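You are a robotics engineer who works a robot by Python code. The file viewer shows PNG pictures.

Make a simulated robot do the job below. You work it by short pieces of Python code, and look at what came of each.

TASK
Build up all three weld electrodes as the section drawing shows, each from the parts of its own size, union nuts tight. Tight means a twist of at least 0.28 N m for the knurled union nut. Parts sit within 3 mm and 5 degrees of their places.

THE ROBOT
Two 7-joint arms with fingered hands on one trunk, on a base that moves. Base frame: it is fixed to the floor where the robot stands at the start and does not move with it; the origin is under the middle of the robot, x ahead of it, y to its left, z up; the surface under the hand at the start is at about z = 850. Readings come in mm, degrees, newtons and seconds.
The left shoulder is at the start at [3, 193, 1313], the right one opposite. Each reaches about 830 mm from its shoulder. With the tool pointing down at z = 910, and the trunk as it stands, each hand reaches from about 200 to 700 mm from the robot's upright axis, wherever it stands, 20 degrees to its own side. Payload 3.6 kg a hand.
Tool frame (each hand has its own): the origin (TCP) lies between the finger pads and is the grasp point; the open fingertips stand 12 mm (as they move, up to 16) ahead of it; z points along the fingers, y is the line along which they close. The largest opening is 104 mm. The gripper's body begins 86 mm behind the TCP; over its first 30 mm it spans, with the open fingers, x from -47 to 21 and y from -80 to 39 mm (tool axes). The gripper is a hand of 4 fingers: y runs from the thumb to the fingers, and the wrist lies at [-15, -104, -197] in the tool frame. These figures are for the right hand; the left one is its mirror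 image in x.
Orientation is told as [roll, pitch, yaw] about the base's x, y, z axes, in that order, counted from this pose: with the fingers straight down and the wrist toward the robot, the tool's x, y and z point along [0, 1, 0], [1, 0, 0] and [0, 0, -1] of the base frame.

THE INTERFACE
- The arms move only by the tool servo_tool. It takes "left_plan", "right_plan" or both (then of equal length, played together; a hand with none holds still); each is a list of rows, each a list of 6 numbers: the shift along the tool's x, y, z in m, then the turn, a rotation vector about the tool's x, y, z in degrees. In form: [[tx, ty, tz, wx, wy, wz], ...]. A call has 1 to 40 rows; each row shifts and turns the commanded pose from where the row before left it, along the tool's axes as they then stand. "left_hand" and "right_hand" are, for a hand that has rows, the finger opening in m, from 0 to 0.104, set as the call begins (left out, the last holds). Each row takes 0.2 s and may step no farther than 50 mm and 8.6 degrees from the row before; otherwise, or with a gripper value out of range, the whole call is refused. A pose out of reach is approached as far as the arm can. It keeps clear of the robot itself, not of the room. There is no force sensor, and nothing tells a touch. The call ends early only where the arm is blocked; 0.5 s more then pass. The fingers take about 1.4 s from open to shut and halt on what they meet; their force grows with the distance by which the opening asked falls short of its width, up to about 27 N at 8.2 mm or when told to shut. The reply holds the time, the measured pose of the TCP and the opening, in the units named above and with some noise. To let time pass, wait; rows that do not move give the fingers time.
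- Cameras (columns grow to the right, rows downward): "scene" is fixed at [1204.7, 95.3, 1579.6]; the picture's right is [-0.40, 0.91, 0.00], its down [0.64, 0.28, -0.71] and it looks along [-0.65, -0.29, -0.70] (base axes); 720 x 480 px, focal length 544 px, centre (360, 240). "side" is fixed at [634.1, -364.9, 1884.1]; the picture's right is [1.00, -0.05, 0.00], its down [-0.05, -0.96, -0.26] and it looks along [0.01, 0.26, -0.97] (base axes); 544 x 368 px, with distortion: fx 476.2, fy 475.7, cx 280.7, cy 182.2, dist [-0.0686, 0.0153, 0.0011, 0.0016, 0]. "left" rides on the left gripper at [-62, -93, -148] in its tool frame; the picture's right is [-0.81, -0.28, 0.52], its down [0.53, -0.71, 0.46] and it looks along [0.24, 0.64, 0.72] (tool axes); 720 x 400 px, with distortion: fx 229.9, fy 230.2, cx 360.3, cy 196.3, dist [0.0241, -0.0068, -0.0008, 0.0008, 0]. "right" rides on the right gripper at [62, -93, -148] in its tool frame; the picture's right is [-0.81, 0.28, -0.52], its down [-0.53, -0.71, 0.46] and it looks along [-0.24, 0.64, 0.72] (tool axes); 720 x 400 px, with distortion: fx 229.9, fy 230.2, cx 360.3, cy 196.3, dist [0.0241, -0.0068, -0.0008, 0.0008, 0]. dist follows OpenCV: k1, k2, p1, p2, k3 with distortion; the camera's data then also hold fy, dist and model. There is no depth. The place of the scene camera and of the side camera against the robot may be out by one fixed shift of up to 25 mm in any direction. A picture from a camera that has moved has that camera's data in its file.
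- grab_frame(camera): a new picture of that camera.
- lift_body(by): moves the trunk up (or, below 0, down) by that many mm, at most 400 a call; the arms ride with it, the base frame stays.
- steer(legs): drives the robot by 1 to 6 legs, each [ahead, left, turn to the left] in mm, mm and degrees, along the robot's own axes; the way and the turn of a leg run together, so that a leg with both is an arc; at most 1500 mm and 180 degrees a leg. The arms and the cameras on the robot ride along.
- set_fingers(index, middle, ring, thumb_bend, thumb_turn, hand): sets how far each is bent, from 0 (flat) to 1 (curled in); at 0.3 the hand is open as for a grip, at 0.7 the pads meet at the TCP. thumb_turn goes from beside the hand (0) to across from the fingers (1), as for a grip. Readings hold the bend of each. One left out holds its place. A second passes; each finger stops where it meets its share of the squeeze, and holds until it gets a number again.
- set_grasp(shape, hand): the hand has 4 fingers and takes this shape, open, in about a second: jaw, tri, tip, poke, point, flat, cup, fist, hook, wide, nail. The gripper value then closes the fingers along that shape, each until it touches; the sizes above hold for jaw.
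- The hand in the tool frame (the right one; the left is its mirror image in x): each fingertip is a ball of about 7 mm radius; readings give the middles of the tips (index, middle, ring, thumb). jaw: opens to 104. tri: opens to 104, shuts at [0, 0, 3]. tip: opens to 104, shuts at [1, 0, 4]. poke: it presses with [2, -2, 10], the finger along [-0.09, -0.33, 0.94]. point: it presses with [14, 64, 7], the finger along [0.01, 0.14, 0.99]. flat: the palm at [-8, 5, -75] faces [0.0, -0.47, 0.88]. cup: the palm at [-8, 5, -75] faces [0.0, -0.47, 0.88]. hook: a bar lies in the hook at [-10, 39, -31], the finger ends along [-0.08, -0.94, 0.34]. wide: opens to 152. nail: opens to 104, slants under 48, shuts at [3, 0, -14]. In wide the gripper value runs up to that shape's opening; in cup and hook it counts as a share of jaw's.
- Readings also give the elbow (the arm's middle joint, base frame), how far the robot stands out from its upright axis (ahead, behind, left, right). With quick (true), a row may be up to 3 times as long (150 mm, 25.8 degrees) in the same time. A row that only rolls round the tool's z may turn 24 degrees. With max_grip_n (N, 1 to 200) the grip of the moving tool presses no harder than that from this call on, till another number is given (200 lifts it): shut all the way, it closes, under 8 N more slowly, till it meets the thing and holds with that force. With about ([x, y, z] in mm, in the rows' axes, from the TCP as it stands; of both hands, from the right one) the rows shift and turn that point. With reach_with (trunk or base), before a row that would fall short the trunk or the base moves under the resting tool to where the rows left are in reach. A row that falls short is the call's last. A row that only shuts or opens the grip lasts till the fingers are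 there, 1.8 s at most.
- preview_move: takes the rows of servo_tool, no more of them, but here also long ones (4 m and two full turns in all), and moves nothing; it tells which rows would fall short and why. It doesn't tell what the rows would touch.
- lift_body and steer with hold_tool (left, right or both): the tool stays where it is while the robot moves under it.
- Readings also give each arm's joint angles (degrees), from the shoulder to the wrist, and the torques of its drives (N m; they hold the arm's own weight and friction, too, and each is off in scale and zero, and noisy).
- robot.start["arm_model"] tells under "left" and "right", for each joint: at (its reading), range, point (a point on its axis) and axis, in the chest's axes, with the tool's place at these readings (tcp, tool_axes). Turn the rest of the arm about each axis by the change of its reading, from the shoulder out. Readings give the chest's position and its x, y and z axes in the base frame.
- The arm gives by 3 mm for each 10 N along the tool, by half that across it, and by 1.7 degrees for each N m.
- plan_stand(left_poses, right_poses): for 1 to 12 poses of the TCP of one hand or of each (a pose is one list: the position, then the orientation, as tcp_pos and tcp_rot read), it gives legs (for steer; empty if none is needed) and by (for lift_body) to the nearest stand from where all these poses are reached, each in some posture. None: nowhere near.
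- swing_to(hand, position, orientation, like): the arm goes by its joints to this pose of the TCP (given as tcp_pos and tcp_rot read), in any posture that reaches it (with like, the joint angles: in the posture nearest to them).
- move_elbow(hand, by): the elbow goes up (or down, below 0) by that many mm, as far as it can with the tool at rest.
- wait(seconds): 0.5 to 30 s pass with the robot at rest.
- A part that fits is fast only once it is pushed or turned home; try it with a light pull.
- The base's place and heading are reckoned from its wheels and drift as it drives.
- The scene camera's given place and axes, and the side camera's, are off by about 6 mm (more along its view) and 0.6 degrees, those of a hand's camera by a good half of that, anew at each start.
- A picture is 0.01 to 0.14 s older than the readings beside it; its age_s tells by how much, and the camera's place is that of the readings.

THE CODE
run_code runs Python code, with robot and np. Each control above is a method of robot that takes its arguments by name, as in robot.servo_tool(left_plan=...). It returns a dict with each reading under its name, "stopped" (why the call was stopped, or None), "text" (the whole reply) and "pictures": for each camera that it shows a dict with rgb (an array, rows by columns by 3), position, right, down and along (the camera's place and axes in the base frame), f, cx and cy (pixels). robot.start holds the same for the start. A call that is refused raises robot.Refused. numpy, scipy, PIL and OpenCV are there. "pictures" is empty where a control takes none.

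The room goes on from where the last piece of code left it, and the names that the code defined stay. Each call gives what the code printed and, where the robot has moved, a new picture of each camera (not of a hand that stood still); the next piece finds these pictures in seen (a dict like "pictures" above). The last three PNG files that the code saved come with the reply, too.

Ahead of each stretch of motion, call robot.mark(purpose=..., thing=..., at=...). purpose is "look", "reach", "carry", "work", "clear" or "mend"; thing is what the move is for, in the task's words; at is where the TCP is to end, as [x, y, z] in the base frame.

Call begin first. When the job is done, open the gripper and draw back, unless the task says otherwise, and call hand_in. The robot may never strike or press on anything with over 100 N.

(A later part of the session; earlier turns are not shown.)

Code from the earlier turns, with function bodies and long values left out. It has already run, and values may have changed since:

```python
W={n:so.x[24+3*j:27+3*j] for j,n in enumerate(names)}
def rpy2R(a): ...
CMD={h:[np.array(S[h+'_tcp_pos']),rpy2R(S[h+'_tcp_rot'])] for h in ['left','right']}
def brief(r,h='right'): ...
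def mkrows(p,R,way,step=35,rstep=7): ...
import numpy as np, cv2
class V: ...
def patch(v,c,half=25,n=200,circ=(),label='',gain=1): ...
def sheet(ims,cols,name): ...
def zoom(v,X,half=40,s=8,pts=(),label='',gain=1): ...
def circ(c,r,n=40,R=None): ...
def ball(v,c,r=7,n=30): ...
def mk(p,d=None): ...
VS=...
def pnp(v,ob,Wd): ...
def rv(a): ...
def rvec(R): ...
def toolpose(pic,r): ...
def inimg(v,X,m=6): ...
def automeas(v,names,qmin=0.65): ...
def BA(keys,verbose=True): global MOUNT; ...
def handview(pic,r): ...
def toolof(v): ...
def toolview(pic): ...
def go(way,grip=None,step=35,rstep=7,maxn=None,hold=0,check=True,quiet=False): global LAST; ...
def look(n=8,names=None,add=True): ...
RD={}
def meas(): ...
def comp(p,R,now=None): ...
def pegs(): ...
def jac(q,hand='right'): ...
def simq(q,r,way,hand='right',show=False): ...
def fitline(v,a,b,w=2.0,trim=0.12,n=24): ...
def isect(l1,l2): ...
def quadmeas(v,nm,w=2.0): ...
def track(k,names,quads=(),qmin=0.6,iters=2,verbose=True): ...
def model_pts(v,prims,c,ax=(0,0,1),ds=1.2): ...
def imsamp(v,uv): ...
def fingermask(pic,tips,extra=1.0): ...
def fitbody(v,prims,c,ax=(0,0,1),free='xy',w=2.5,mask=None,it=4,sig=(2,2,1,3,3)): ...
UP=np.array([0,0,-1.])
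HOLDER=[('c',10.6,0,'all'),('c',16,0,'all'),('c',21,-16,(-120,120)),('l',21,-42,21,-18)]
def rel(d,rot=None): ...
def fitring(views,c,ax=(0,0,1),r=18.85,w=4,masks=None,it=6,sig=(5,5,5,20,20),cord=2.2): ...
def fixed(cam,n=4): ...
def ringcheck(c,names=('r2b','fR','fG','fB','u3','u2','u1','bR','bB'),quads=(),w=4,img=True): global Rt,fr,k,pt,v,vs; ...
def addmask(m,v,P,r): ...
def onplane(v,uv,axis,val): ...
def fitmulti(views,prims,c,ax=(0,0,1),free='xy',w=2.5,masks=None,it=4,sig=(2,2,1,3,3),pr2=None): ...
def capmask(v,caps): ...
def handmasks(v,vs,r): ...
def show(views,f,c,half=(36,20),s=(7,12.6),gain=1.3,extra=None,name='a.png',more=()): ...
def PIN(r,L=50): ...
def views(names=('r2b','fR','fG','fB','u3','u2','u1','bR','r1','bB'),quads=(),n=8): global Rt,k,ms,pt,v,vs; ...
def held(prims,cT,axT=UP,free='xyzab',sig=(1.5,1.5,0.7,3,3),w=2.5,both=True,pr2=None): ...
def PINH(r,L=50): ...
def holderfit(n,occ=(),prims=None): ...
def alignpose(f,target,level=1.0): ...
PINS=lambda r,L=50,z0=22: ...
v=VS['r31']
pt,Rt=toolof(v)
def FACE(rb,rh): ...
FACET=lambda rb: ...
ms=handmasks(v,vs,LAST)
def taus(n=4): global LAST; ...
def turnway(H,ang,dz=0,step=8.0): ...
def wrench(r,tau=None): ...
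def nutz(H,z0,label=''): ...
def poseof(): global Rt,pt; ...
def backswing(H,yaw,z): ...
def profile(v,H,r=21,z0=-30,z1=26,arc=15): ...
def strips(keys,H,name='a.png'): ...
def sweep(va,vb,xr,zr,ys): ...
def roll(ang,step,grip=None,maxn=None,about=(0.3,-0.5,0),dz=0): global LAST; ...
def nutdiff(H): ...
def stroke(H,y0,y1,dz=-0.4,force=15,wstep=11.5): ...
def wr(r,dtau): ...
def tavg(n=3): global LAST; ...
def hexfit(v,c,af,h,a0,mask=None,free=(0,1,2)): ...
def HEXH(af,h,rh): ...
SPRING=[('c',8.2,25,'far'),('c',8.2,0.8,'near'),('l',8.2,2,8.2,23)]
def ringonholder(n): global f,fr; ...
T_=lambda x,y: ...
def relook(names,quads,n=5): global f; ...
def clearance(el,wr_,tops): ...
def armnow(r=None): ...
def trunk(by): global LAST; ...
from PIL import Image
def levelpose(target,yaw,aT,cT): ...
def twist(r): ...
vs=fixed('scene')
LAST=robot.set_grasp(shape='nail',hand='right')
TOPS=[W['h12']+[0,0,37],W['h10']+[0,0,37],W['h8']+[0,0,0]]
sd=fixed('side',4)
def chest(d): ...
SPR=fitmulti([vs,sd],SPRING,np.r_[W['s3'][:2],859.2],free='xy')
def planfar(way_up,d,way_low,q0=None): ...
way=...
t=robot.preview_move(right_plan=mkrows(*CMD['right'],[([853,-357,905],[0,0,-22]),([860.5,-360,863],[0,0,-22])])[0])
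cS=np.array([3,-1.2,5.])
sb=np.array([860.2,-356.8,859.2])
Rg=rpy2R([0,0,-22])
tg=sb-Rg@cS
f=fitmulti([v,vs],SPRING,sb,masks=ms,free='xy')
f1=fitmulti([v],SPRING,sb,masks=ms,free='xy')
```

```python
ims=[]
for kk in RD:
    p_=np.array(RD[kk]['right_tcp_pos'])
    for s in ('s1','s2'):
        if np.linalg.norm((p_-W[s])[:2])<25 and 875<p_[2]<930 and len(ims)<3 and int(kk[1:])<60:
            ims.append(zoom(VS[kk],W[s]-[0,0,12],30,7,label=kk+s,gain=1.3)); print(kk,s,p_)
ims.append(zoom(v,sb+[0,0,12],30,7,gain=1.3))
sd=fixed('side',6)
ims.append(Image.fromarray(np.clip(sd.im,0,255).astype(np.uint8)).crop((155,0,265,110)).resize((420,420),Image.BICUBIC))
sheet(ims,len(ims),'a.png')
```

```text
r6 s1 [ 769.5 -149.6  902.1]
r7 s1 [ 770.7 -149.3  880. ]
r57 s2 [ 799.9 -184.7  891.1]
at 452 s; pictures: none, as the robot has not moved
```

View /workdir/runs/start0/a.png

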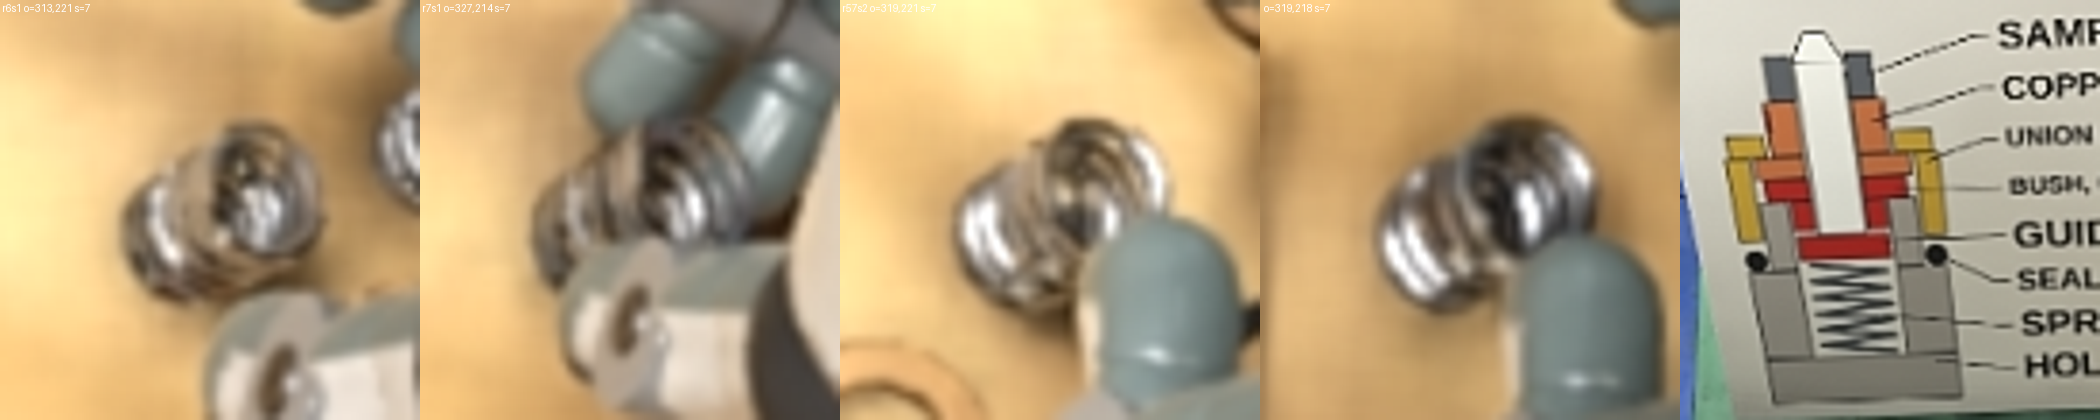

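```python
sb=np.r_[(f['c'][:2]+f1['c'][:2])/2,859.2]; tg=sb-Rg@cS
go([comp(tg,Rg,(pt,Rt))+(12,)])
views([],[])
f=fitmulti([v],[('c',8.1,24,'far'),('c',9.0,0.8,'near')],sb,masks=ms,free='xy'); print(f['c'],f['n'],f['inl'],'tool',Rt.T@(f['c']-pt))
c_=Rt.T@(f['c']-pt)
tp=np.array(LAST['right_fingertips'])@Rt.T+pt
sheet([zoom(x,sb+[0,0,12],hh,ss,[(f['P'][0],(0,255,0))]+[(ball(x,t,6.2),(0,255,255)) for t in tp[[0,3]]],gain=1.3) for x,hh,ss in ((v,34,7),(vs,24,10))],2,'a.png')
```

```text
cmd [ 860.4 -360.4  862.3] [  0.4  -0.2 -21.9]
t 452.5 stop None | tcp [859.8, -361.7, 864.2] [-0.1, -0.1, -22.1] gap 29.8 | elbow [477.9, -259.0, 1068.7] q [71.5, 33.1, 6.2, 39.1, 10.3, -56.9, 10.1]
   tips [[2.0, 21.8, -13.8], [-9.4, -4.1, -46.1], [-25.0, -6.0, -54.5], [1.4, -23.3, -15.0]] bend [0.7, 0.93, 0.95, 0.5, 1.0] tau [16.09, 5.78, 2.03, 6.81, 0.0, 0.7, -0.06] trunk [-451.0, 85.0] out [669.0, 260.0, 554.0, 620.0]
no features
tcp [ 860.03 -361.68  863.88] [ -0.08  -0.11 -22.11]
[ 861.7  -358.38  859.2 ] [39] 0.6666666666666666 tool [3.69 0.3  4.67]
at 453 s; pictures: scene, right, side, a.png
```

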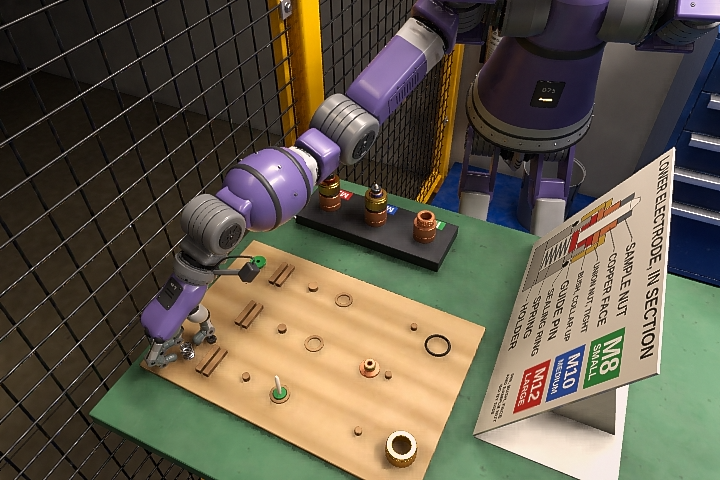

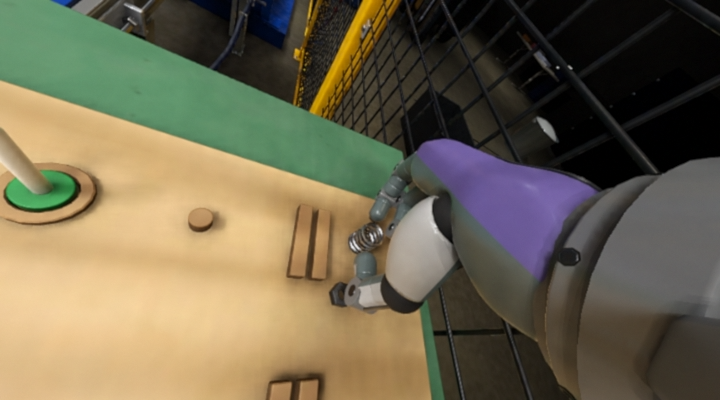

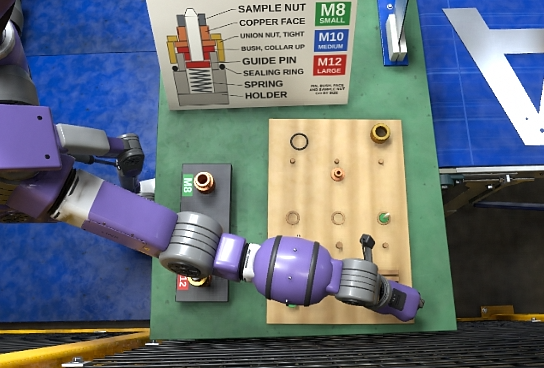

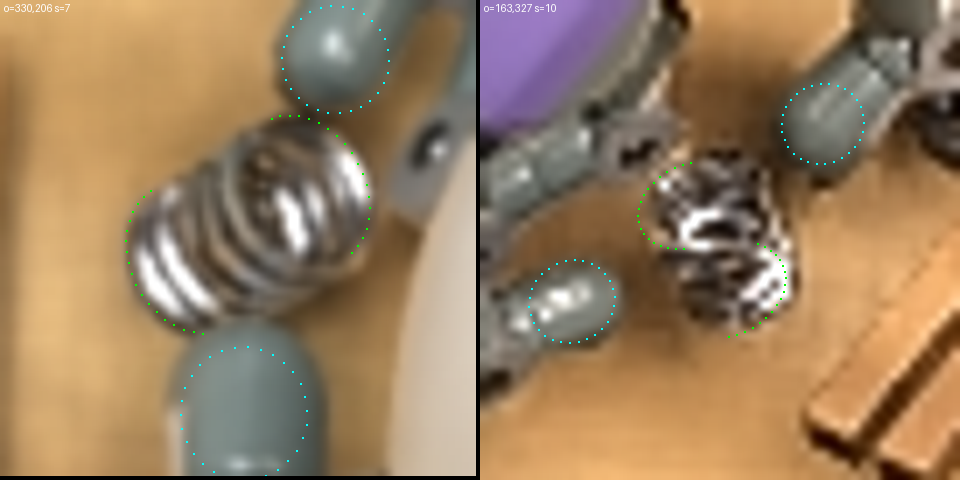

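```python
go([rel(Rt@np.array([0.5,0.9,0]))],grip=0,maxn=5,hold=1,check=False)
robot.mark(purpose='carry',thing='spring',at=[476,-103,925])
pc,Rc=CMD['right']
go([(pc+[0,0,16],Rc,8),(np.array([850,-356,915.]),Rc,20),(np.array([828,-346,945.]),Rc,30)])
views([],[]); armnow()
SPR2=[('c',8.1,24,'far'),('c',9.0,0.8,'near'),('l',9.0,2,9.0,10),('l',8.1,15,8.1,22)]
f=held(SPR2,(3,-1,5),UP,free='xyab')
show([v,vs],f,f['c']+[0,0,12],half=(36,22),s=(7,11))
```

```text
cmd [ 861.4 -360.3  862.3] [  0.4  -0.2 -21.9]
t 453.4 stop None | tcp [860.6, -360.5, 863.1] [-0.1, -0.1, -22.1] gap 15.2 | elbow [476.9, -258.6, 1074.1] q [71.9, 33.1, 6.1, 38.6, 10.1, -56.6, 10.1]
   tips [[2.9, 12.7, -12.9], [-9.4, -4.1, -46.1], [-25.0, -6.0, -54.5], [1.8, -17.1, -15.3]] bend [0.73, 0.93, 0.95, 0.5, 1.0] tau [14.91, 6.12, 1.86, 7.08, -0.02, 0.56, -0.02] trunk [-451.0, 85.0] out [665.0, 260.0, 554.0, 620.0]
cmd [ 828. -346.  945.] [  0.4  -0.2 -21.9]
t 455.0 stop None | tcp [828.3, -345.7, 944.8] [0.0, -0.3, -22.1] gap 12.2 | elbow [455.0, -275.1, 1048.8] q [63.8, 35.1, 9.2, 66.9, 11.8, -78.2, 14.0]
   tips [[2.9, 12.7, -12.9], [-9.1, -3.5, -57.1], [-25.5, -5.1, -64.2], [3.2, -15.1, -14.7]] bend [0.73, 1.0, 1.0, 0.5, 1.0] tau [14.16, 7.48, 2.53, 6.58, -0.04, 0.57, -0.1] trunk [-451.0, 85.0] out [636.0, 260.0, 554.0, 597.0]
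no features
tcp [ 828.1  -345.66  945.34] [ -0.05  -0.3  -22.15]
shoulder [ 227. -149. 1221.] elbow [ 455. -277. 1049.] wrist [ 725. -321. 1143.] pitch 23.1 clear [ 25.  52. 152.]
held [ 829.03 -342.38  940.34] tool [ 3.39 -0.41  5.  ] [-0.005, 0.054, -0.999] [45, 23] 0.59
at 455 s; pictures: scene, right, side, a.png
```

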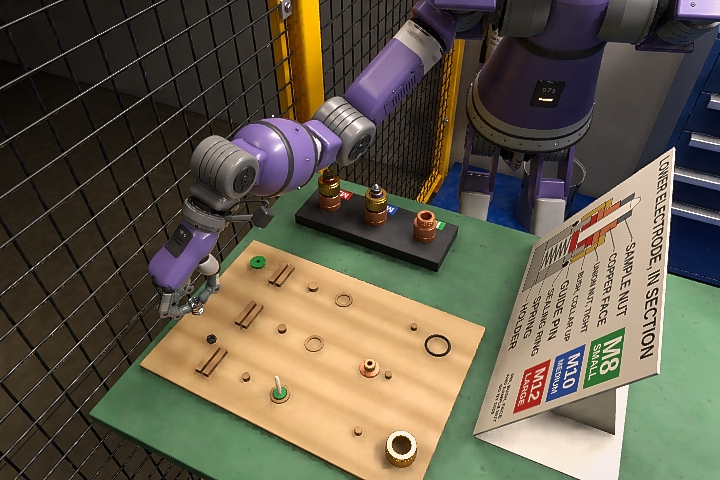

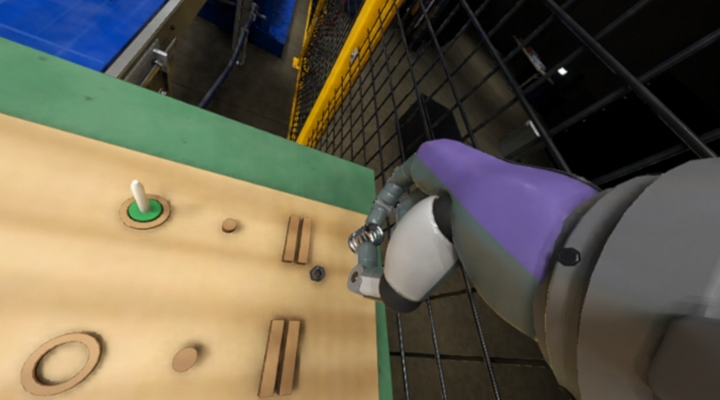

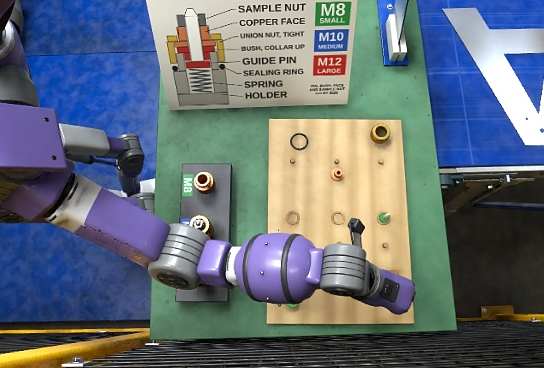

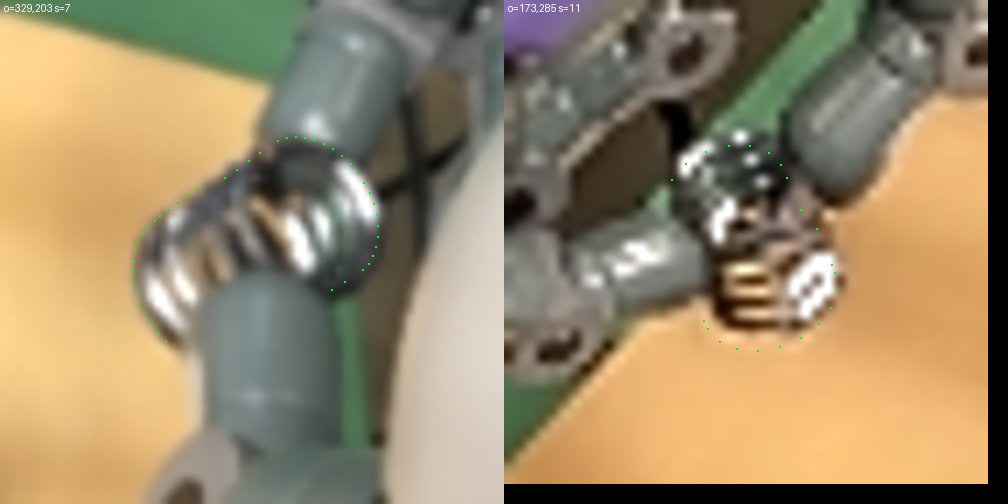

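```python
trunk(85)
H=W['h8']+[0.35,0,0]; cS=np.array([3.3,-0.6,4.5])
for yaw in (0,15,30,40):
    Rp=rpy2R([0,0,yaw]); pp=H+[0,0,6]-Rp@cS
    way=[(np.array([700,-258,1010.]),rpy2R([0,0,-22+0.35*(yaw+22)])),(np.array([560,-150,975.]),rpy2R([0,0,-22+0.8*(yaw+22)])),(pp+[14,-7,12],Rp),(pp,Rp),(pp-[0,0,15],Rp)]
    print('yaw',yaw); o=simq(LAST['right_joint angles'],LAST,way,show=True)
```

```text
t 456.6 stop None | tcp [828.0, -344.3, 1029.7] [0.1, 0.2, -22.1] gap 12.2 | elbow [445.0, -260.3, 1190.0] q [62.8, 31.4, 4.7, 42.6, 6.2, -66.8, 11.6]
   tips [[2.9, 12.7, -12.9], [-9.1, -3.5, -57.1], [-25.5, -5.1, -64.2], [3.2, -15.1, -14.7]] bend [0.73, 1.0, 1.0, 0.5, 1.0] tau [16.31, 5.42, 1.68, 6.98, 0.02, 0.63, -0.06] trunk [-536.0, 0.0] out [637.0, 260.0, 569.0, 597.0]
shoulder [ 175. -163. 1313.] elbow [ 445. -260. 1188.] wrist [ 726. -322. 1225.] pitch 6.9 clear [166. 170. 245.]
left [403.1, 587.2, 1155.9] [-31.7, 502.3, 1349.9]
cmd by preview [ 828.43 -346.5  1031.08] guess [ 828. -346. 1030.]
yaw 0
[ 700. -258. 1010.] q [ 30.  27.  11.  97.  11. -89.  18.] elbow [ 342. -267. 1069.] wrist [ 595. -247. 1207.]
[ 560. -150.  975.] q [  7.  18.   5. 129.   5. -94.  23.] elbow [ 229. -249. 1016.] wrist [ 455. -157. 1172.]
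[ 491. -111.  951.] q [ -5.  14.  -2. 138.  -1. -91.  24.] elbow [ 162. -246. 1011.] wrist [ 387. -126. 1148.]
[ 477. -104.  939.] q [ -8.  13.  -4. 138.  -4. -88.  25.] elbow [ 143. -244. 1012.] wrist [ 373. -119. 1136.]
[ 477. -104.  924.] q [-10.  13.  -5. 136.  -5. -85.  26.] elbow [ 136. -246. 1013.] wrist [ 373. -119. 1121.]
yaw 15
[ 700. -258. 1010.] q [ 29.  28.  12.  97.  15. -88.  13.] elbow [ 340. -274. 1071.] wrist [ 594. -256. 1207.]
[ 560. -150.  975.] q [  6.  20.   8. 128.  16. -91.  13.] elbow [ 227. -265. 1021.] wrist [ 458. -179. 1172.]
[ 492. -111.  951.] q [ -6.  18.   2. 137.  13. -86.  11.] elbow [ 163. -266. 1017.] wrist [ 395. -152. 1148.]
[ 478. -104.  939.] q [ -9.  16.   1. 138.  10. -84.  12.] elbow [ 145. -263. 1017.] wrist [ 381. -145. 1136.]
[ 478. -104.  924.] q [-11.  16.   0. 135.  10. -80.  11.] elbow [ 138. -263. 1018.] wrist [ 381. -145. 1121.]
yaw 30
[ 700. -258. 1010.] q [ 29.  29.  12.  96.  19. -86.   8.] elbow [ 339. -280. 1073.] wrist [ 595. -266. 1207.]
[ 560. -150.  975.] q [  6.  23.  10. 126.  27. -88.   2.] elbow [ 230. -280. 1027.] wrist [ 467. -199. 1172.]
[ 493. -110.  951.] q [ -6.  21.   6. 134.  27. -84.  -2.] elbow [ 172. -284. 1024.] wrist [ 410. -175. 1148.]
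[ 479. -103.  939.] q [ -9.  20.   5. 135.  25. -81.  -2.] elbow [ 154. -280. 1023.] wrist [ 396. -168. 1136.]
[ 479. -103.  924.] q [-10.  19.   4. 133.  24. -78.  -3.] elbow [ 147. -279. 1023.] wrist [ 396. -168. 1121.]
yaw 40
[ 700. -258. 1010.] q [ 29.  29.  13.  95.  22. -86.   5.] elbow [ 339. -283. 1074.] wrist [ 595. -272. 1207.]
[ 560. -150.  975.] q [  6.  25.  11. 124.  34. -87.  -5.] elbow [ 233. -289. 1032.] wrist [ 474. -212. 1172.]
[ 493. -110.  951.] q [ -4.  23.   8. 132.  36. -83. -12.] elbow [ 182. -294. 1028.] wrist [ 423. -188. 1148.]
[ 479. -103.  939.] q [ -7.  22.   7. 133.  34. -81. -12.] elbow [ 164. -290. 1026.] wrist [ 409. -181. 1136.]
[ 479. -103.  924.] q [ -9.  21.   6. 131.  33. -79. -13.] elbow [ 157. -289. 1026.] wrist [ 409. -181. 1121.]
at 457 s; pictures: scene, right, left, side
```

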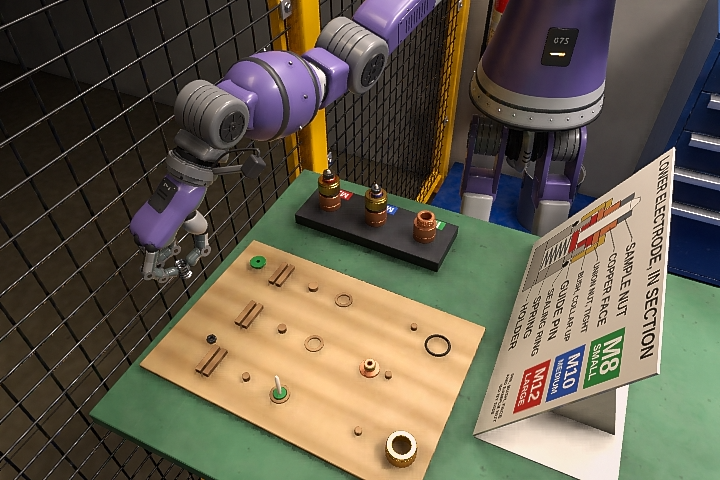

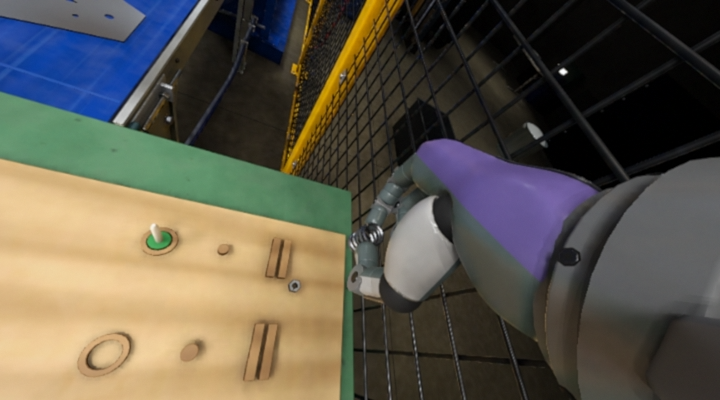

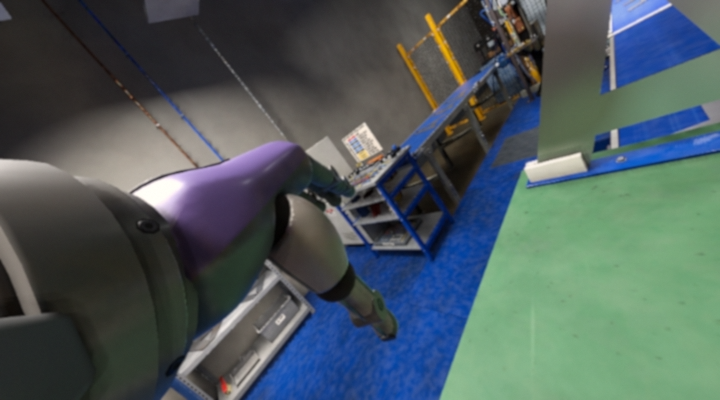

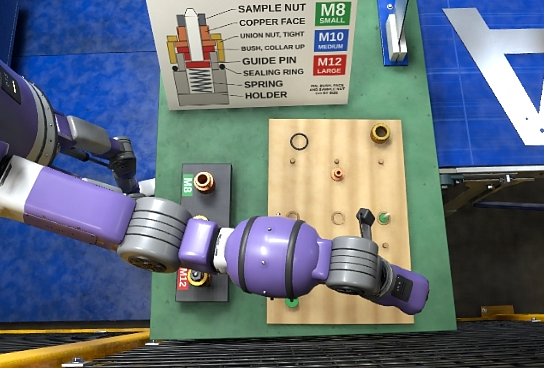

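```python
Rp=rpy2R([0,0,10]); pp=H+[0,0,6]-Rp@cS+[-0.3,0.2,-1.5]
way=[(np.array([700,-255,1008.]),rpy2R([0,0,-10])),(np.array([560,-146,972.]),rpy2R([0,0,4])),(pp+[14,-6,11],Rp),(pp,Rp,20)]
go(way,step=40)
LM8=(['r1','fG','u2'],['L8','L10'])
views(*LM8)
f=held(SPR2,cS,UP,free='xyab'); 
fh=holderfit('h8',[(f['c'],f['c']+[0,0,24],10)]); print('to go',H-f['c'],f['ax'])
show([v,vs],f,f['c']+[0,0,4],half=(40,22),s=(6,11),extra=[model_pts(x,HOLDER,H)[0] for x in (v,vs)])
```

```text
cmd [ 477.5 -103.6  937.5] [ 0.  0. 10.]
t 459.6 stop None | tcp [477.3, -104.3, 939.5] [-0.4, 0.2, 10.0] gap 12.2 | elbow [146.5, -258.3, 1014.5] q [-8.9, 15.7, -1.2, 138.1, 5.2, -85.4, 16.7]
   tips [[2.9, 12.7, -12.9], [-9.1, -3.5, -57.1], [-25.5, -5.1, -64.2], [3.2, -15.1, -14.7]] bend [0.73, 1.0, 1.0, 0.5, 1.0] tau [3.49, 1.13, 2.19, 6.23, -0.06, 0.57, 0.02] trunk [-536.0, 0.0] out [479.0, 260.0, 569.0, 336.0]
r105 n 10 rms 0.15 d [-0.35 -0.51  0.15 -0.04  0.07  0.02] {}
tcp [ 477.63 -103.83  939.78] [-0.47  0.17  9.88]
held [ 478.34 -100.93  935.25] tool [2.77 1.22 4.5 ] [-0.001, -0.039, -0.999] [45, 9] 0.59
holder fit-map [-0.25 -0.01  0.  ] [149] 0.76 tool [ 3.44 -0.98 11.24]
to go [-1.69  0.24 -6.74] [-0.04  0.    1.  ]
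at 460 s; pictures: scene, right, side, a.png
```

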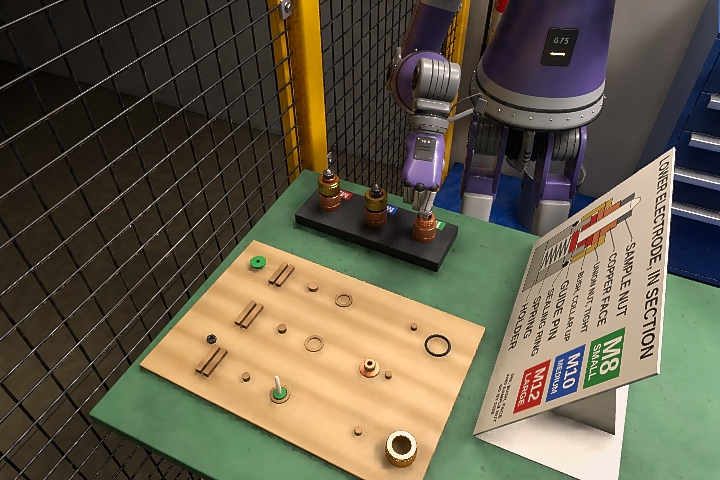

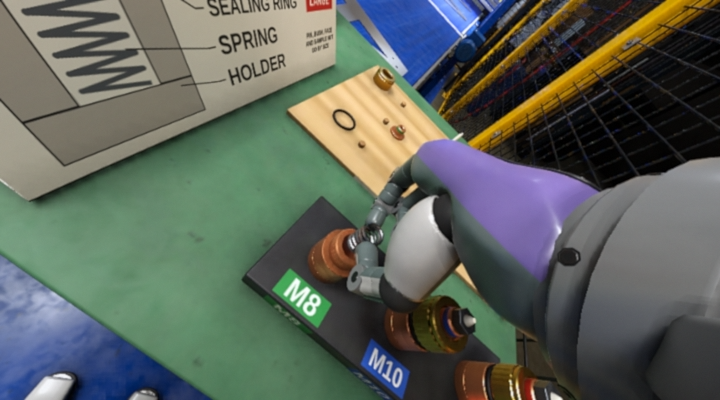

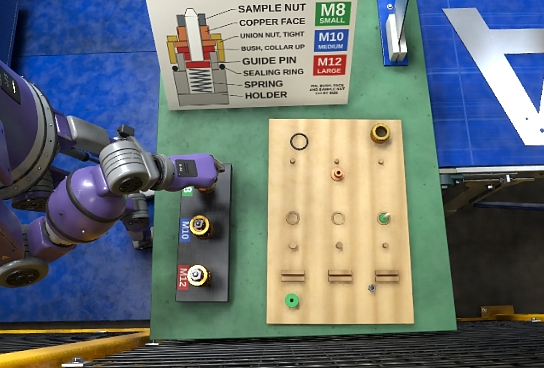

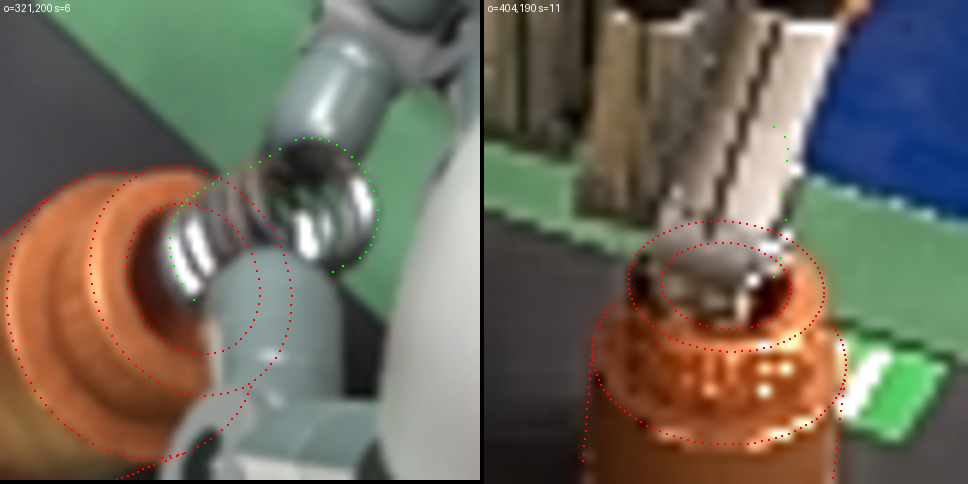

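```python
f=dict(cT=np.array([3.3,-0.3,4.5]),ax=np.array([0,0,1.])); ctr=H+[-0.2,0,0]
go([alignpose(f,ctr+[0,0,2.5],0)+(4.5,),alignpose(f,ctr+[0,0,-8.8],0)+(3.8,)])
views(*LM8)
g=held([('c',8.1,24,'far'),('l',8.1,15,8.1,22)],f['cT'],UP,free='xy',both=False); print(g['c']-H)
sheet([zoom(x,H+[0,0,4],hh,ss,[(g['P'][0],(0,255,0))],gain=1.5) for x,hh,ss in ((v,36,7),(vs,22,11))],2,'a.png')
```

```text
cmd [ 477.2 -103.7  922. ] [-0.  0. 10.]
t 460.8 stop None | tcp [476.3, -104.3, 923.6] [-0.3, 0.3, 10.0] gap 11.1 | elbow [137.9, -258.8, 1016.0] q [-10.3, 15.4, -1.5, 135.8, 4.6, -81.8, 16.6]
   tips [[2.1, 11.6, -12.5], [-9.1, -3.5, -57.1], [-25.5, -5.1, -64.2], [3.2, -15.1, -14.7]] bend [0.74, 1.0, 1.0, 0.5, 1.0] tau [3.25, 0.74, 1.61, 6.59, 0.0, 0.68, 0.01] trunk [-536.0, 0.0] out [479.0, 260.0, 569.0, 334.0]
r106 n 10 rms 0.17 d [-0.03 -0.92  0.53 -0.05  0.12  0.02] {}
tcp [ 477.74 -104.17  923.64] [-0.42  0.28  9.88]
held [476.1  -99.55 919.12] tool [ 4.88 -0.8   4.49] [0.0, 0.0, -1.0] [25] 0.56
[-0.56  1.15 -9.39]
at 461 s; pictures: scene, right, side, a.png
```

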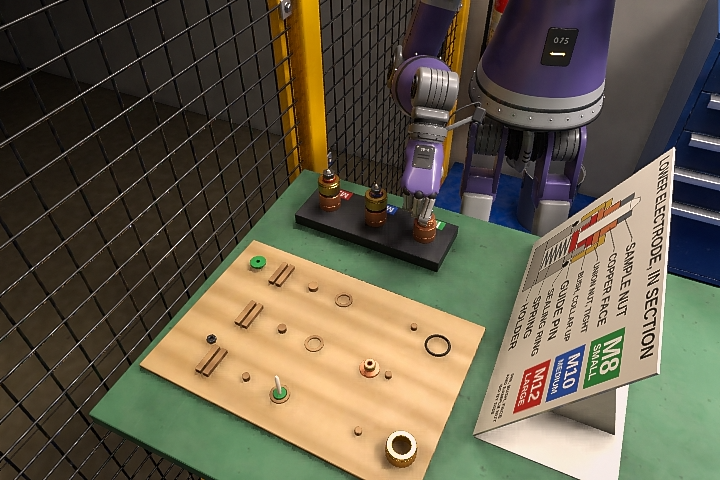

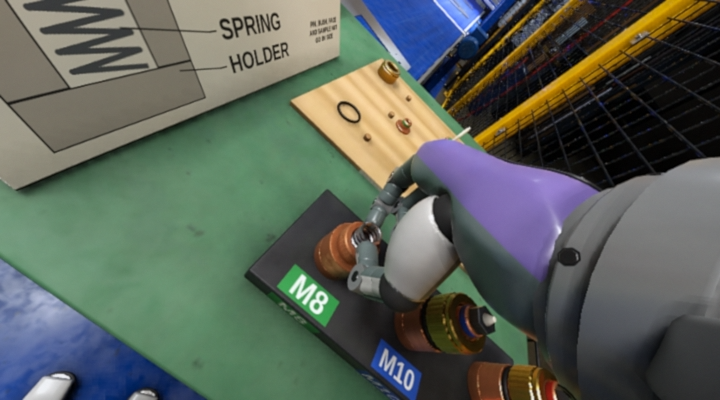

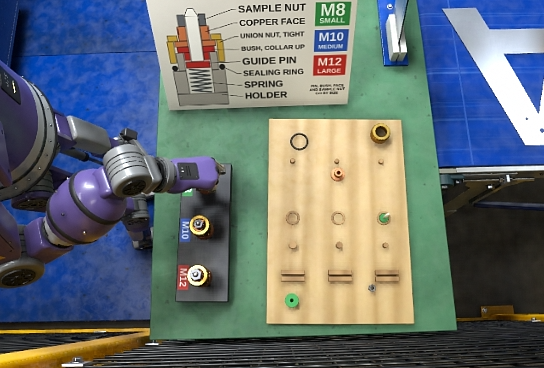

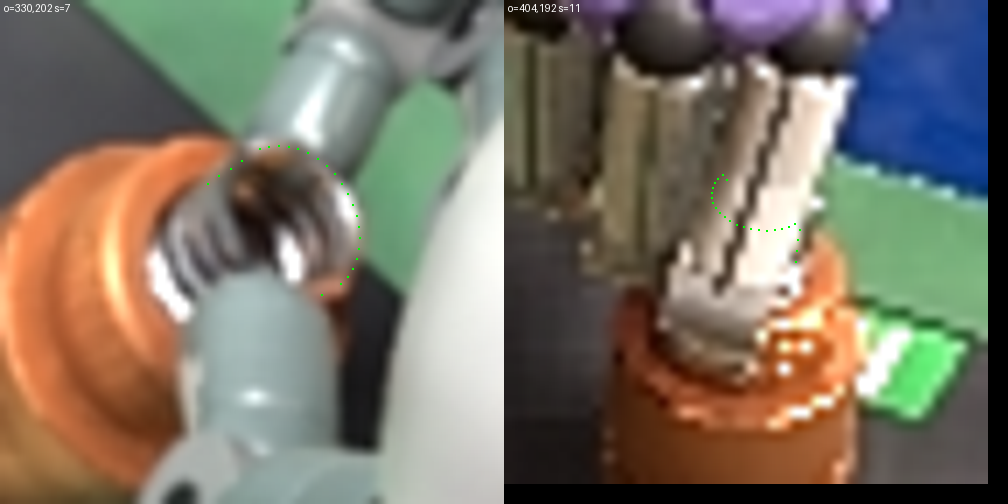

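```python
robot.mark(purpose='clear',thing='spring',at=[490,-98,945])
go([],grip=30,hold=1,check=False,quiet=True)
go([rel([0,0,12])+(12,),rel([12,5,22])+(16,)],grip=48)
views(*LM8); sd=fixed('side',4)
sheet([zoom(x,H+[0,0,-3],hh,ss,gain=1.6) for x,hh,ss in ((v,36,7),(vs,22,11),(sd,18,14))],3,'a.png')
fr=fitring([vs,sd],W['r1'],w=4,sig=(5,5,0.1,1,1)); print(fr['c'],W['r1'])
```

```text
cmd [489.2 -98.7 944. ] [-0.  0. 10.]
t 463.4 stop None | tcp [488.2, -98.8, 945.4] [-0.3, 0.3, 10.0] gap 48.8 | elbow [160.1, -251.4, 1013.6] q [-5.5, 15.5, -1.7, 136.9, 5.5, -87.5, 16.6]
   tips [[1.5, 32.2, -13.9], [-8.8, -2.6, -46.8], [-24.2, -6.5, -55.8], [0.6, -32.6, -14.4]] bend [0.6, 0.93, 0.95, 0.39, 1.0] tau [4.24, 1.85, 2.63, 6.28, -0.05, 0.59, 0.0] trunk [-536.0, 0.0] out [479.0, 260.0, 569.0, 335.0]
r107 n 7 rms 0.12 d [ 0.18 -0.13  0.48 -0.02  0.16  0.01] {}
tcp [489.21 -99.02 945.48] [-0.44  0.2   9.86]
[688.23  -3.98 861.39] [688.84  -4.14 861.33]
at 463 s; pictures: scene, right, side, a.png
```

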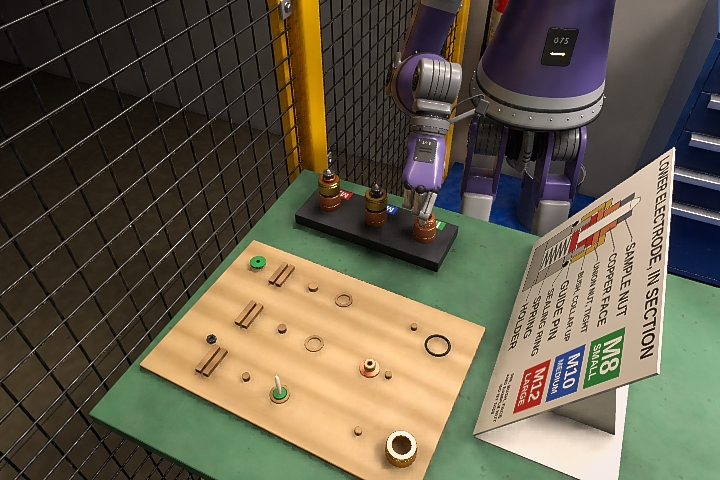

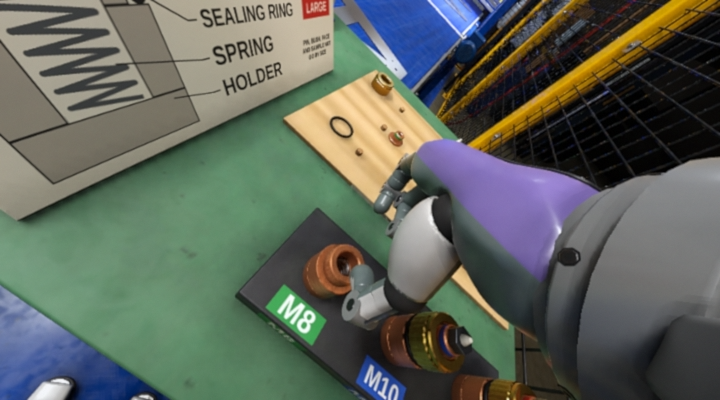

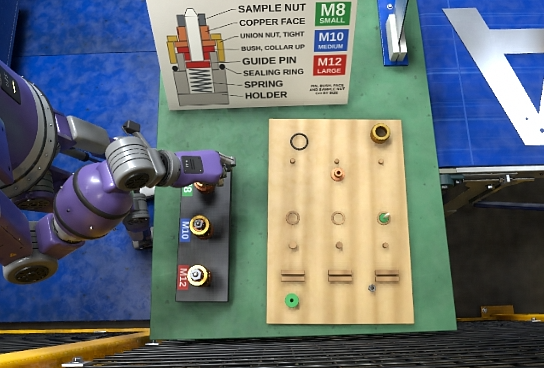

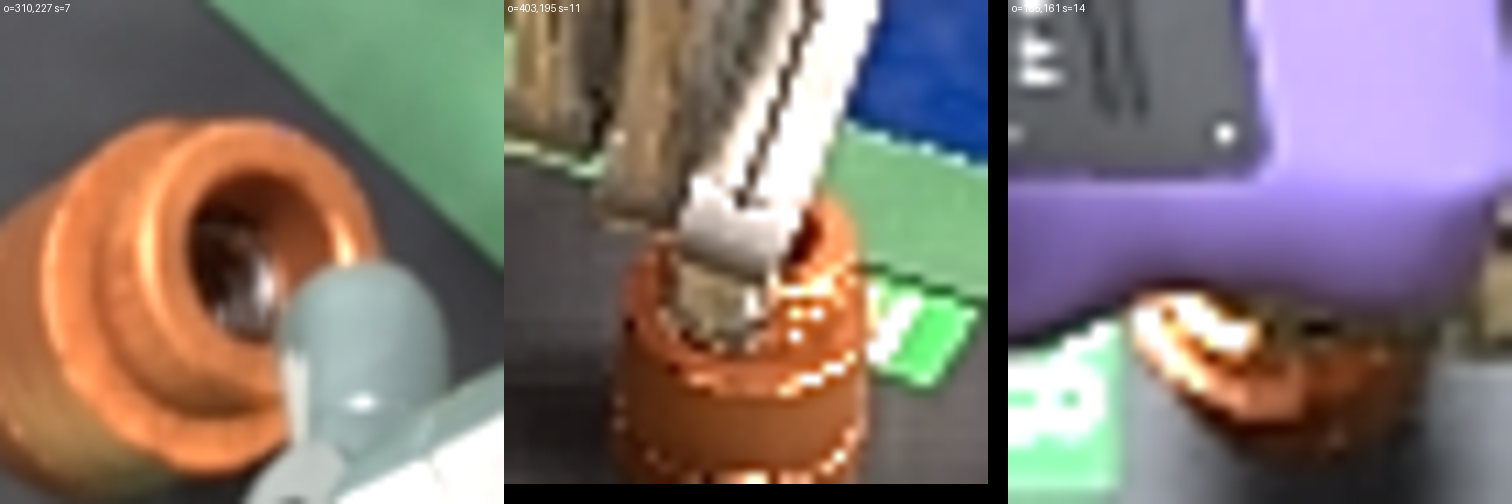

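```python
cR=np.array([1.2,-0.6,-9.7]); Rg=rpy2R([0,0,14]); tg=W['r1']-Rg@cR
robot.mark(purpose='reach',thing='sealing ring',at=np.round(tg).tolist())
way=[(np.array([560,-68,932.]),rpy2R([0,0,11])),(np.array([660,-18,890.]),Rg),(tg+[0,0,18],Rg,20)]
o=simq(LAST['right_joint angles'],LAST,[w[:2] for w in way],show=True); print([clearance(e,w,TOPS).tolist() for q,e,w in o])
go(way,step=40)
ringcheck(W['r1'],names=('fG','u2'),w=3); armnow()
```

```text
[560. -68. 932.] q [  8.  14.  -6. 121.   5. -84.  15.] elbow [ 225. -222. 1011.] wrist [ 460. -103. 1129.]
[660. -18. 890.] q [ 25.  10. -10.  91.   5. -71.  12.] elbow [ 304. -176. 1030.] wrist [ 562.  -58. 1087.]
[690.  -5. 870.] q [ 30.   8. -11.  79.   5. -64.  12.] elbow [ 327. -159. 1041.] wrist [ 592.  -45. 1067.]
[[151.0, 102.0, 127.0], [136.0, 68.0, 74.0], [140.0, 66.0, 65.0]]
cmd [689.7  -5.2 869.6] [ 0.  0. 14.]
t 465.3 stop None | tcp [688.6, -5.2, 869.2] [-0.4, 0.5, 14.1] gap 48.8 | elbow [336.8, -180.9, 1042.8] q [31.5, 12.3, -17.4, 79.4, 7.7, -64.7, 17.1]
   tips [[1.5, 32.2, -13.9], [-8.8, -2.6, -46.8], [-24.2, -6.5, -55.8], [0.6, -32.6, -14.4]] bend [0.6, 0.93, 0.95, 0.39, 1.0] tau [12.98, 0.14, 2.87, 6.86, -0.22, 0.7, 0.04] trunk [-536.0, 0.0] out [611.0, 260.0, 569.0, 315.0]
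no features
tcp [688.75  -5.26 869.32] [-0.44  0.43 14.02] ring [688.79  -5.35 859.69] [62, 29] tool [-0.02  0.08  9.63] [ 0.01 -0.01 -1.  ]
shoulder [ 174. -162. 1314.] elbow [ 336. -178. 1046.] wrist [ 592.  -43. 1068.] pitch 6.9 clear [127.  60.  68.]
at 465 s; pictures: scene, right, side, a.png
```

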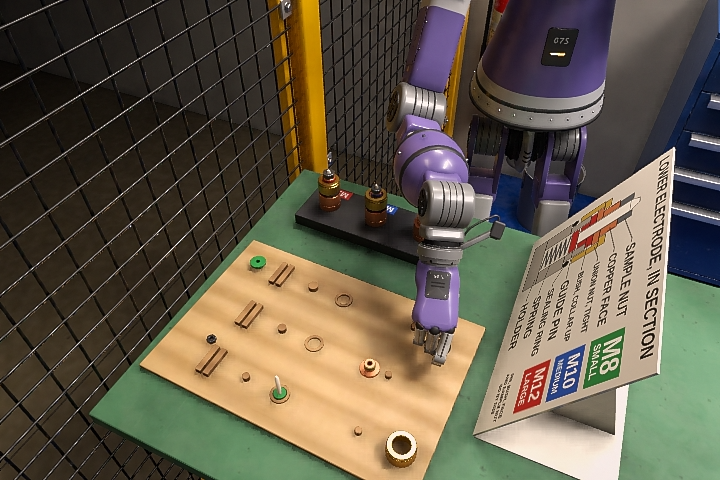

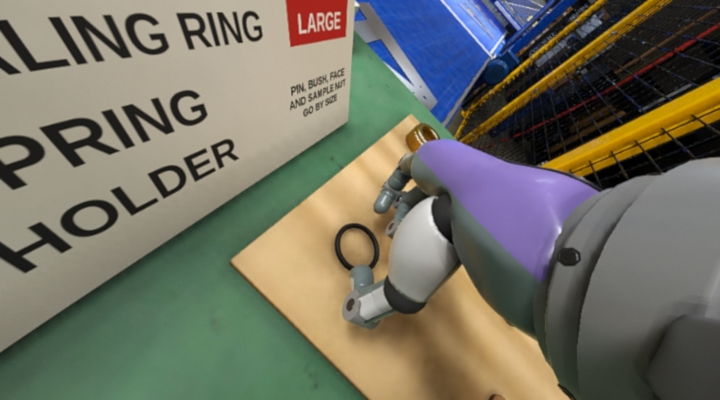

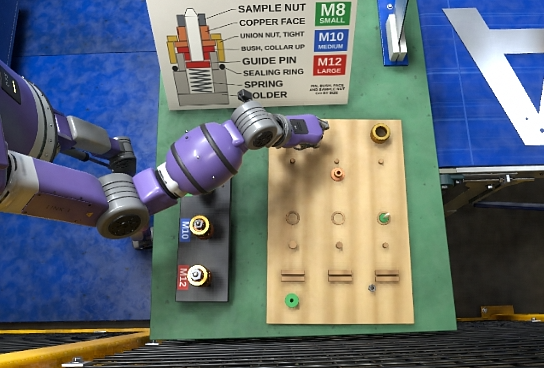

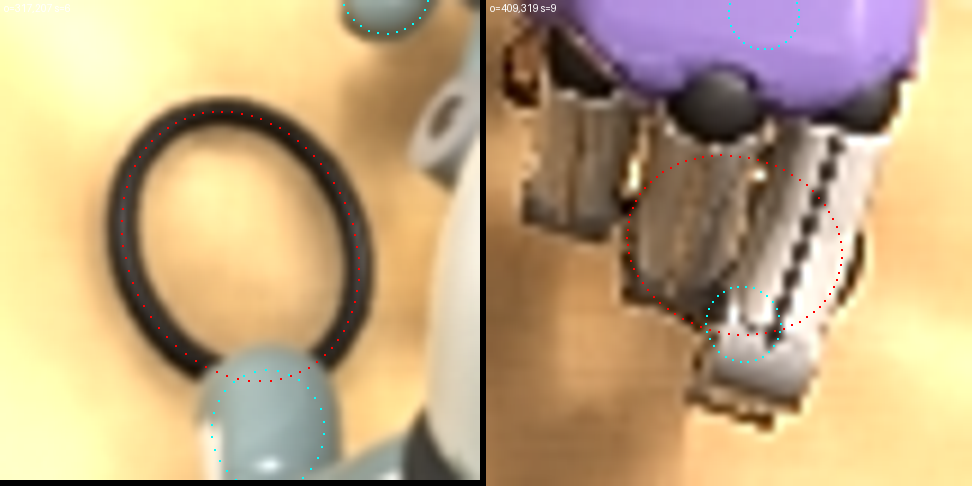

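```python
ms=handmasks(v,vs,LAST)
fr=fitring([v],W['r1'],w=3,masks=[ms[0]],sig=(5,5,0.05,0.2,0.2)); print(fr['c'],fr['n'],fr['rms'],Rt.T@(fr['c']-pt))
fr2=fitring([v],W['r1'],w=3,masks=[ms[0]],sig=(5,5,5,0.2,0.2)); print(fr2['c'],fr2['n'],fr2['rms'],Rt.T@(fr2['c']-pt))
tg=fr['c']-Rg@cR
go([comp(tg+[0,0,5],Rg,(pt,Rt))+(13,),comp(tg,Rg,(pt,Rt))+(5,)])
views([],[])
fr=fitring([v],fr['c'],w=3,masks=[ms[0]],sig=(5,5,0.05,0.2,0.2)); print(fr['c'],fr['n'],fr['rms'],Rt.T@(fr['c']-pt))
fr2=fitring([v],fr['c'],w=3,masks=[ms[0]],sig=(5,5,5,0.2,0.2)); print(fr2['c'],fr2['n'],fr2['rms'],Rt.T@(fr2['c']-pt))
tp=np.array(LAST['right_fingertips'])@Rt.T+pt
sheet([zoom(v,fr['c'],44,6,[(fr['P'],(255,0,0))]+[(ball(v,t,6.2),(0,255,255)) for t in tp[[0,3]]],gain=1.3)],1,'a.png')
```

```text
[687.69  -4.97 861.32] [62] 0.0585592622192144 [ 0.6 -0.9  8. ]
[688.3   -5.19 860.41] [62] 0.05068512328134544 [ 0.25 -0.35  8.91]
cmd [689.5  -5.9 851.9] [ 0.4 -0.4 14. ]
t 466.1 stop None | tcp [688.9, -7.5, 853.5] [0.1, -0.1, 14.1] gap 48.8 | elbow [333.7, -180.0, 1043.9] q [30.8, 12.2, -17.2, 76.9, 7.9, -61.0, 16.9]
   tips [[1.5, 32.2, -13.9], [-8.8, -2.6, -46.8], [-24.2, -6.5, -55.8], [0.6, -32.6, -14.4]] bend [0.6, 0.93, 0.95, 0.39, 1.0] tau [11.78, -0.05, 2.42, 6.43, -0.13, 0.39, -0.02] trunk [-536.0, 0.0] out [610.0, 260.0, 569.0, 314.0]
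no features
tcp [689.36  -7.39 853.69] [ 0.1  -0.13 14.02]
[689.19  -5.81 861.32] [72] 0.061648636927417205 [ 1.59  0.25 -7.63]
[689.21  -5.82 861.3 ] [72] 0.06190284568462509 [ 1.58  0.26 -7.61]
at 466 s; pictures: scene, right, side, a.png
```

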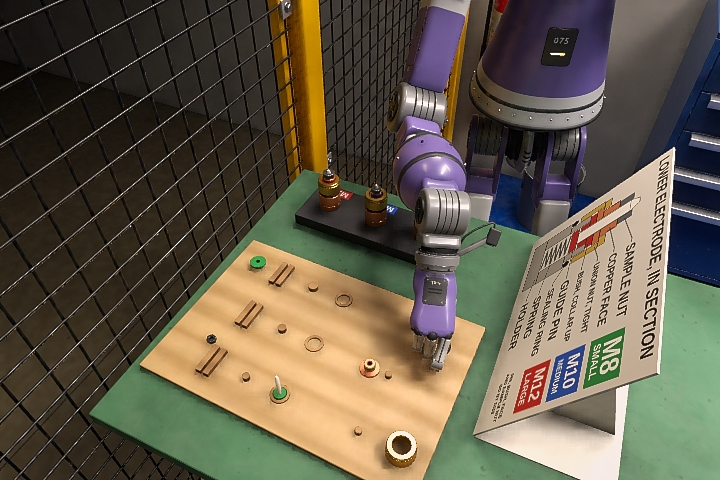

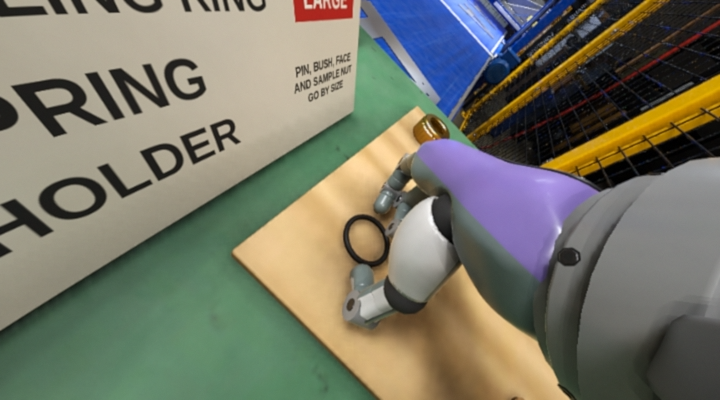

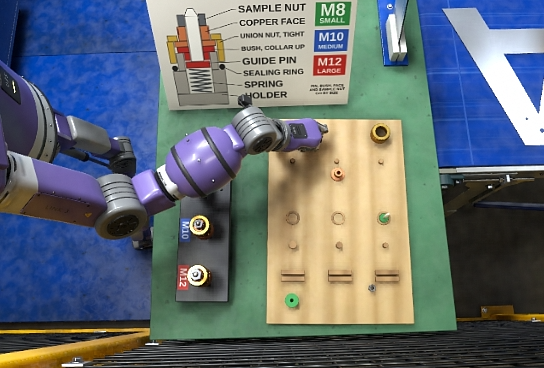

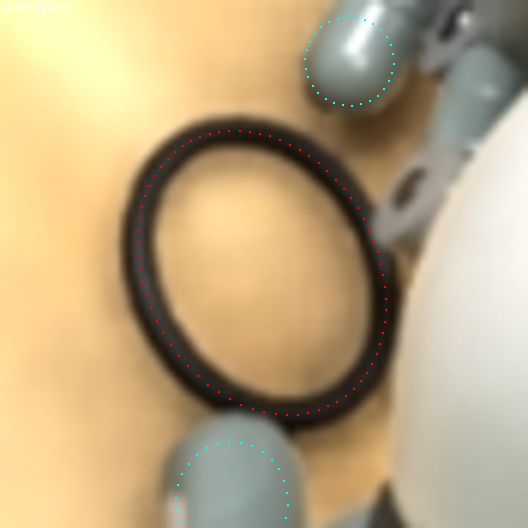

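```python
go([rel(Rt@np.array([0.3,0.7,0])+[0,0,-2.0])],quiet=False)
go([],grip=0,maxn=5,hold=1,check=False)
if LAST['right_finger_gap']>38: go([],hold=3,check=False)
views([],[])
fr=fitring([v],pt+Rt@np.array([1.3,0,-9.5]),w=3,masks=[ms[0]],sig=(5,5,5,10,10)); print(fr['c'],fr['n'],fr['rms'],Rt.T@(fr['c']-pt),Rt.T@fr['ax'])
tp=np.array(LAST['right_fingertips'])@Rt.T+pt
sheet([zoom(v,fr['c'],44,6,[(fr['P'],(255,0,0))]+[(ball(v,t,6.2),(0,255,255)) for t in tp[[0,3]]],gain=1.3)],1,'a.png')
```

```text
cmd [690.1  -5.4 849.9] [ 0.4 -0.4 14. ]
t 466.6 stop None | tcp [688.8, -7.3, 853.2] [0.1, 0.0, 14.1] gap 48.3 | elbow [335.6, -176.2, 1044.9] q [30.9, 12.1, -17.2, 76.7, 7.9, -60.9, 16.8]
   tips [[1.5, 32.2, -13.9], [-8.8, -2.6, -46.8], [-24.2, -6.5, -55.8], [0.4, -31.5, -14.2]] bend [0.6, 0.93, 0.95, 0.39, 1.0] tau [10.88, -0.11, 2.08, 4.86, -0.06, 0.25, -0.09] trunk [-536.0, 0.0] out [610.0, 260.0, 569.0, 314.0]
cmd [690.1  -5.4 849.9] [ 0.4 -0.4 14. ]
t 467.3 stop None | tcp [690.4, -5.4, 851.7] [0.3, -0.4, 14.0] gap 39.4 | elbow [333.4, -178.9, 1045.0] q [30.8, 12.1, -17.2, 76.6, 7.8, -60.5, 16.9]
   tips [[1.8, 25.4, -13.4], [-8.8, -2.6, -46.8], [-24.2, -6.5, -55.8], [2.0, -26.0, -14.6]] bend [0.67, 0.93, 0.95, 0.43, 1.0] tau [10.15, 0.14, 2.32, 5.72, 0.07, 0.09, -0.09] trunk [-536.0, 0.0] out [608.0, 260.0, 569.0, 314.0]
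cmd [690.1  -5.4 849.9] [ 0.4 -0.4 14. ]
t 468.3 stop None | tcp [689.9, -5.4, 851.5] [0.3, -0.4, 14.1] gap 36.5 | elbow [332.9, -180.0, 1043.6] q [30.7, 12.1, -17.2, 76.6, 7.8, -60.5, 16.9]
   tips [[1.8, 25.4, -13.4], [-8.7, -3.7, -53.7], [-25.3, -6.2, -61.8], [1.8, -26.6, -14.8]] bend [0.68, 0.98, 1.0, 0.47, 1.0] tau [10.78, 0.46, 2.54, 5.61, -0.05, 0.22, -0.03] trunk [-536.0, 0.0] out [607.0, 260.0, 569.0, 314.0]
no features
tcp [690.14  -5.12 851.54] [ 0.26 -0.35 14.09]
[690.91  -3.32 860.49] [62] 0.12648261935424862 [ 1.6   1.25 -8.93] [-0.   -0.01 -1.  ]
at 468 s; pictures: scene, right, side, a.png
```

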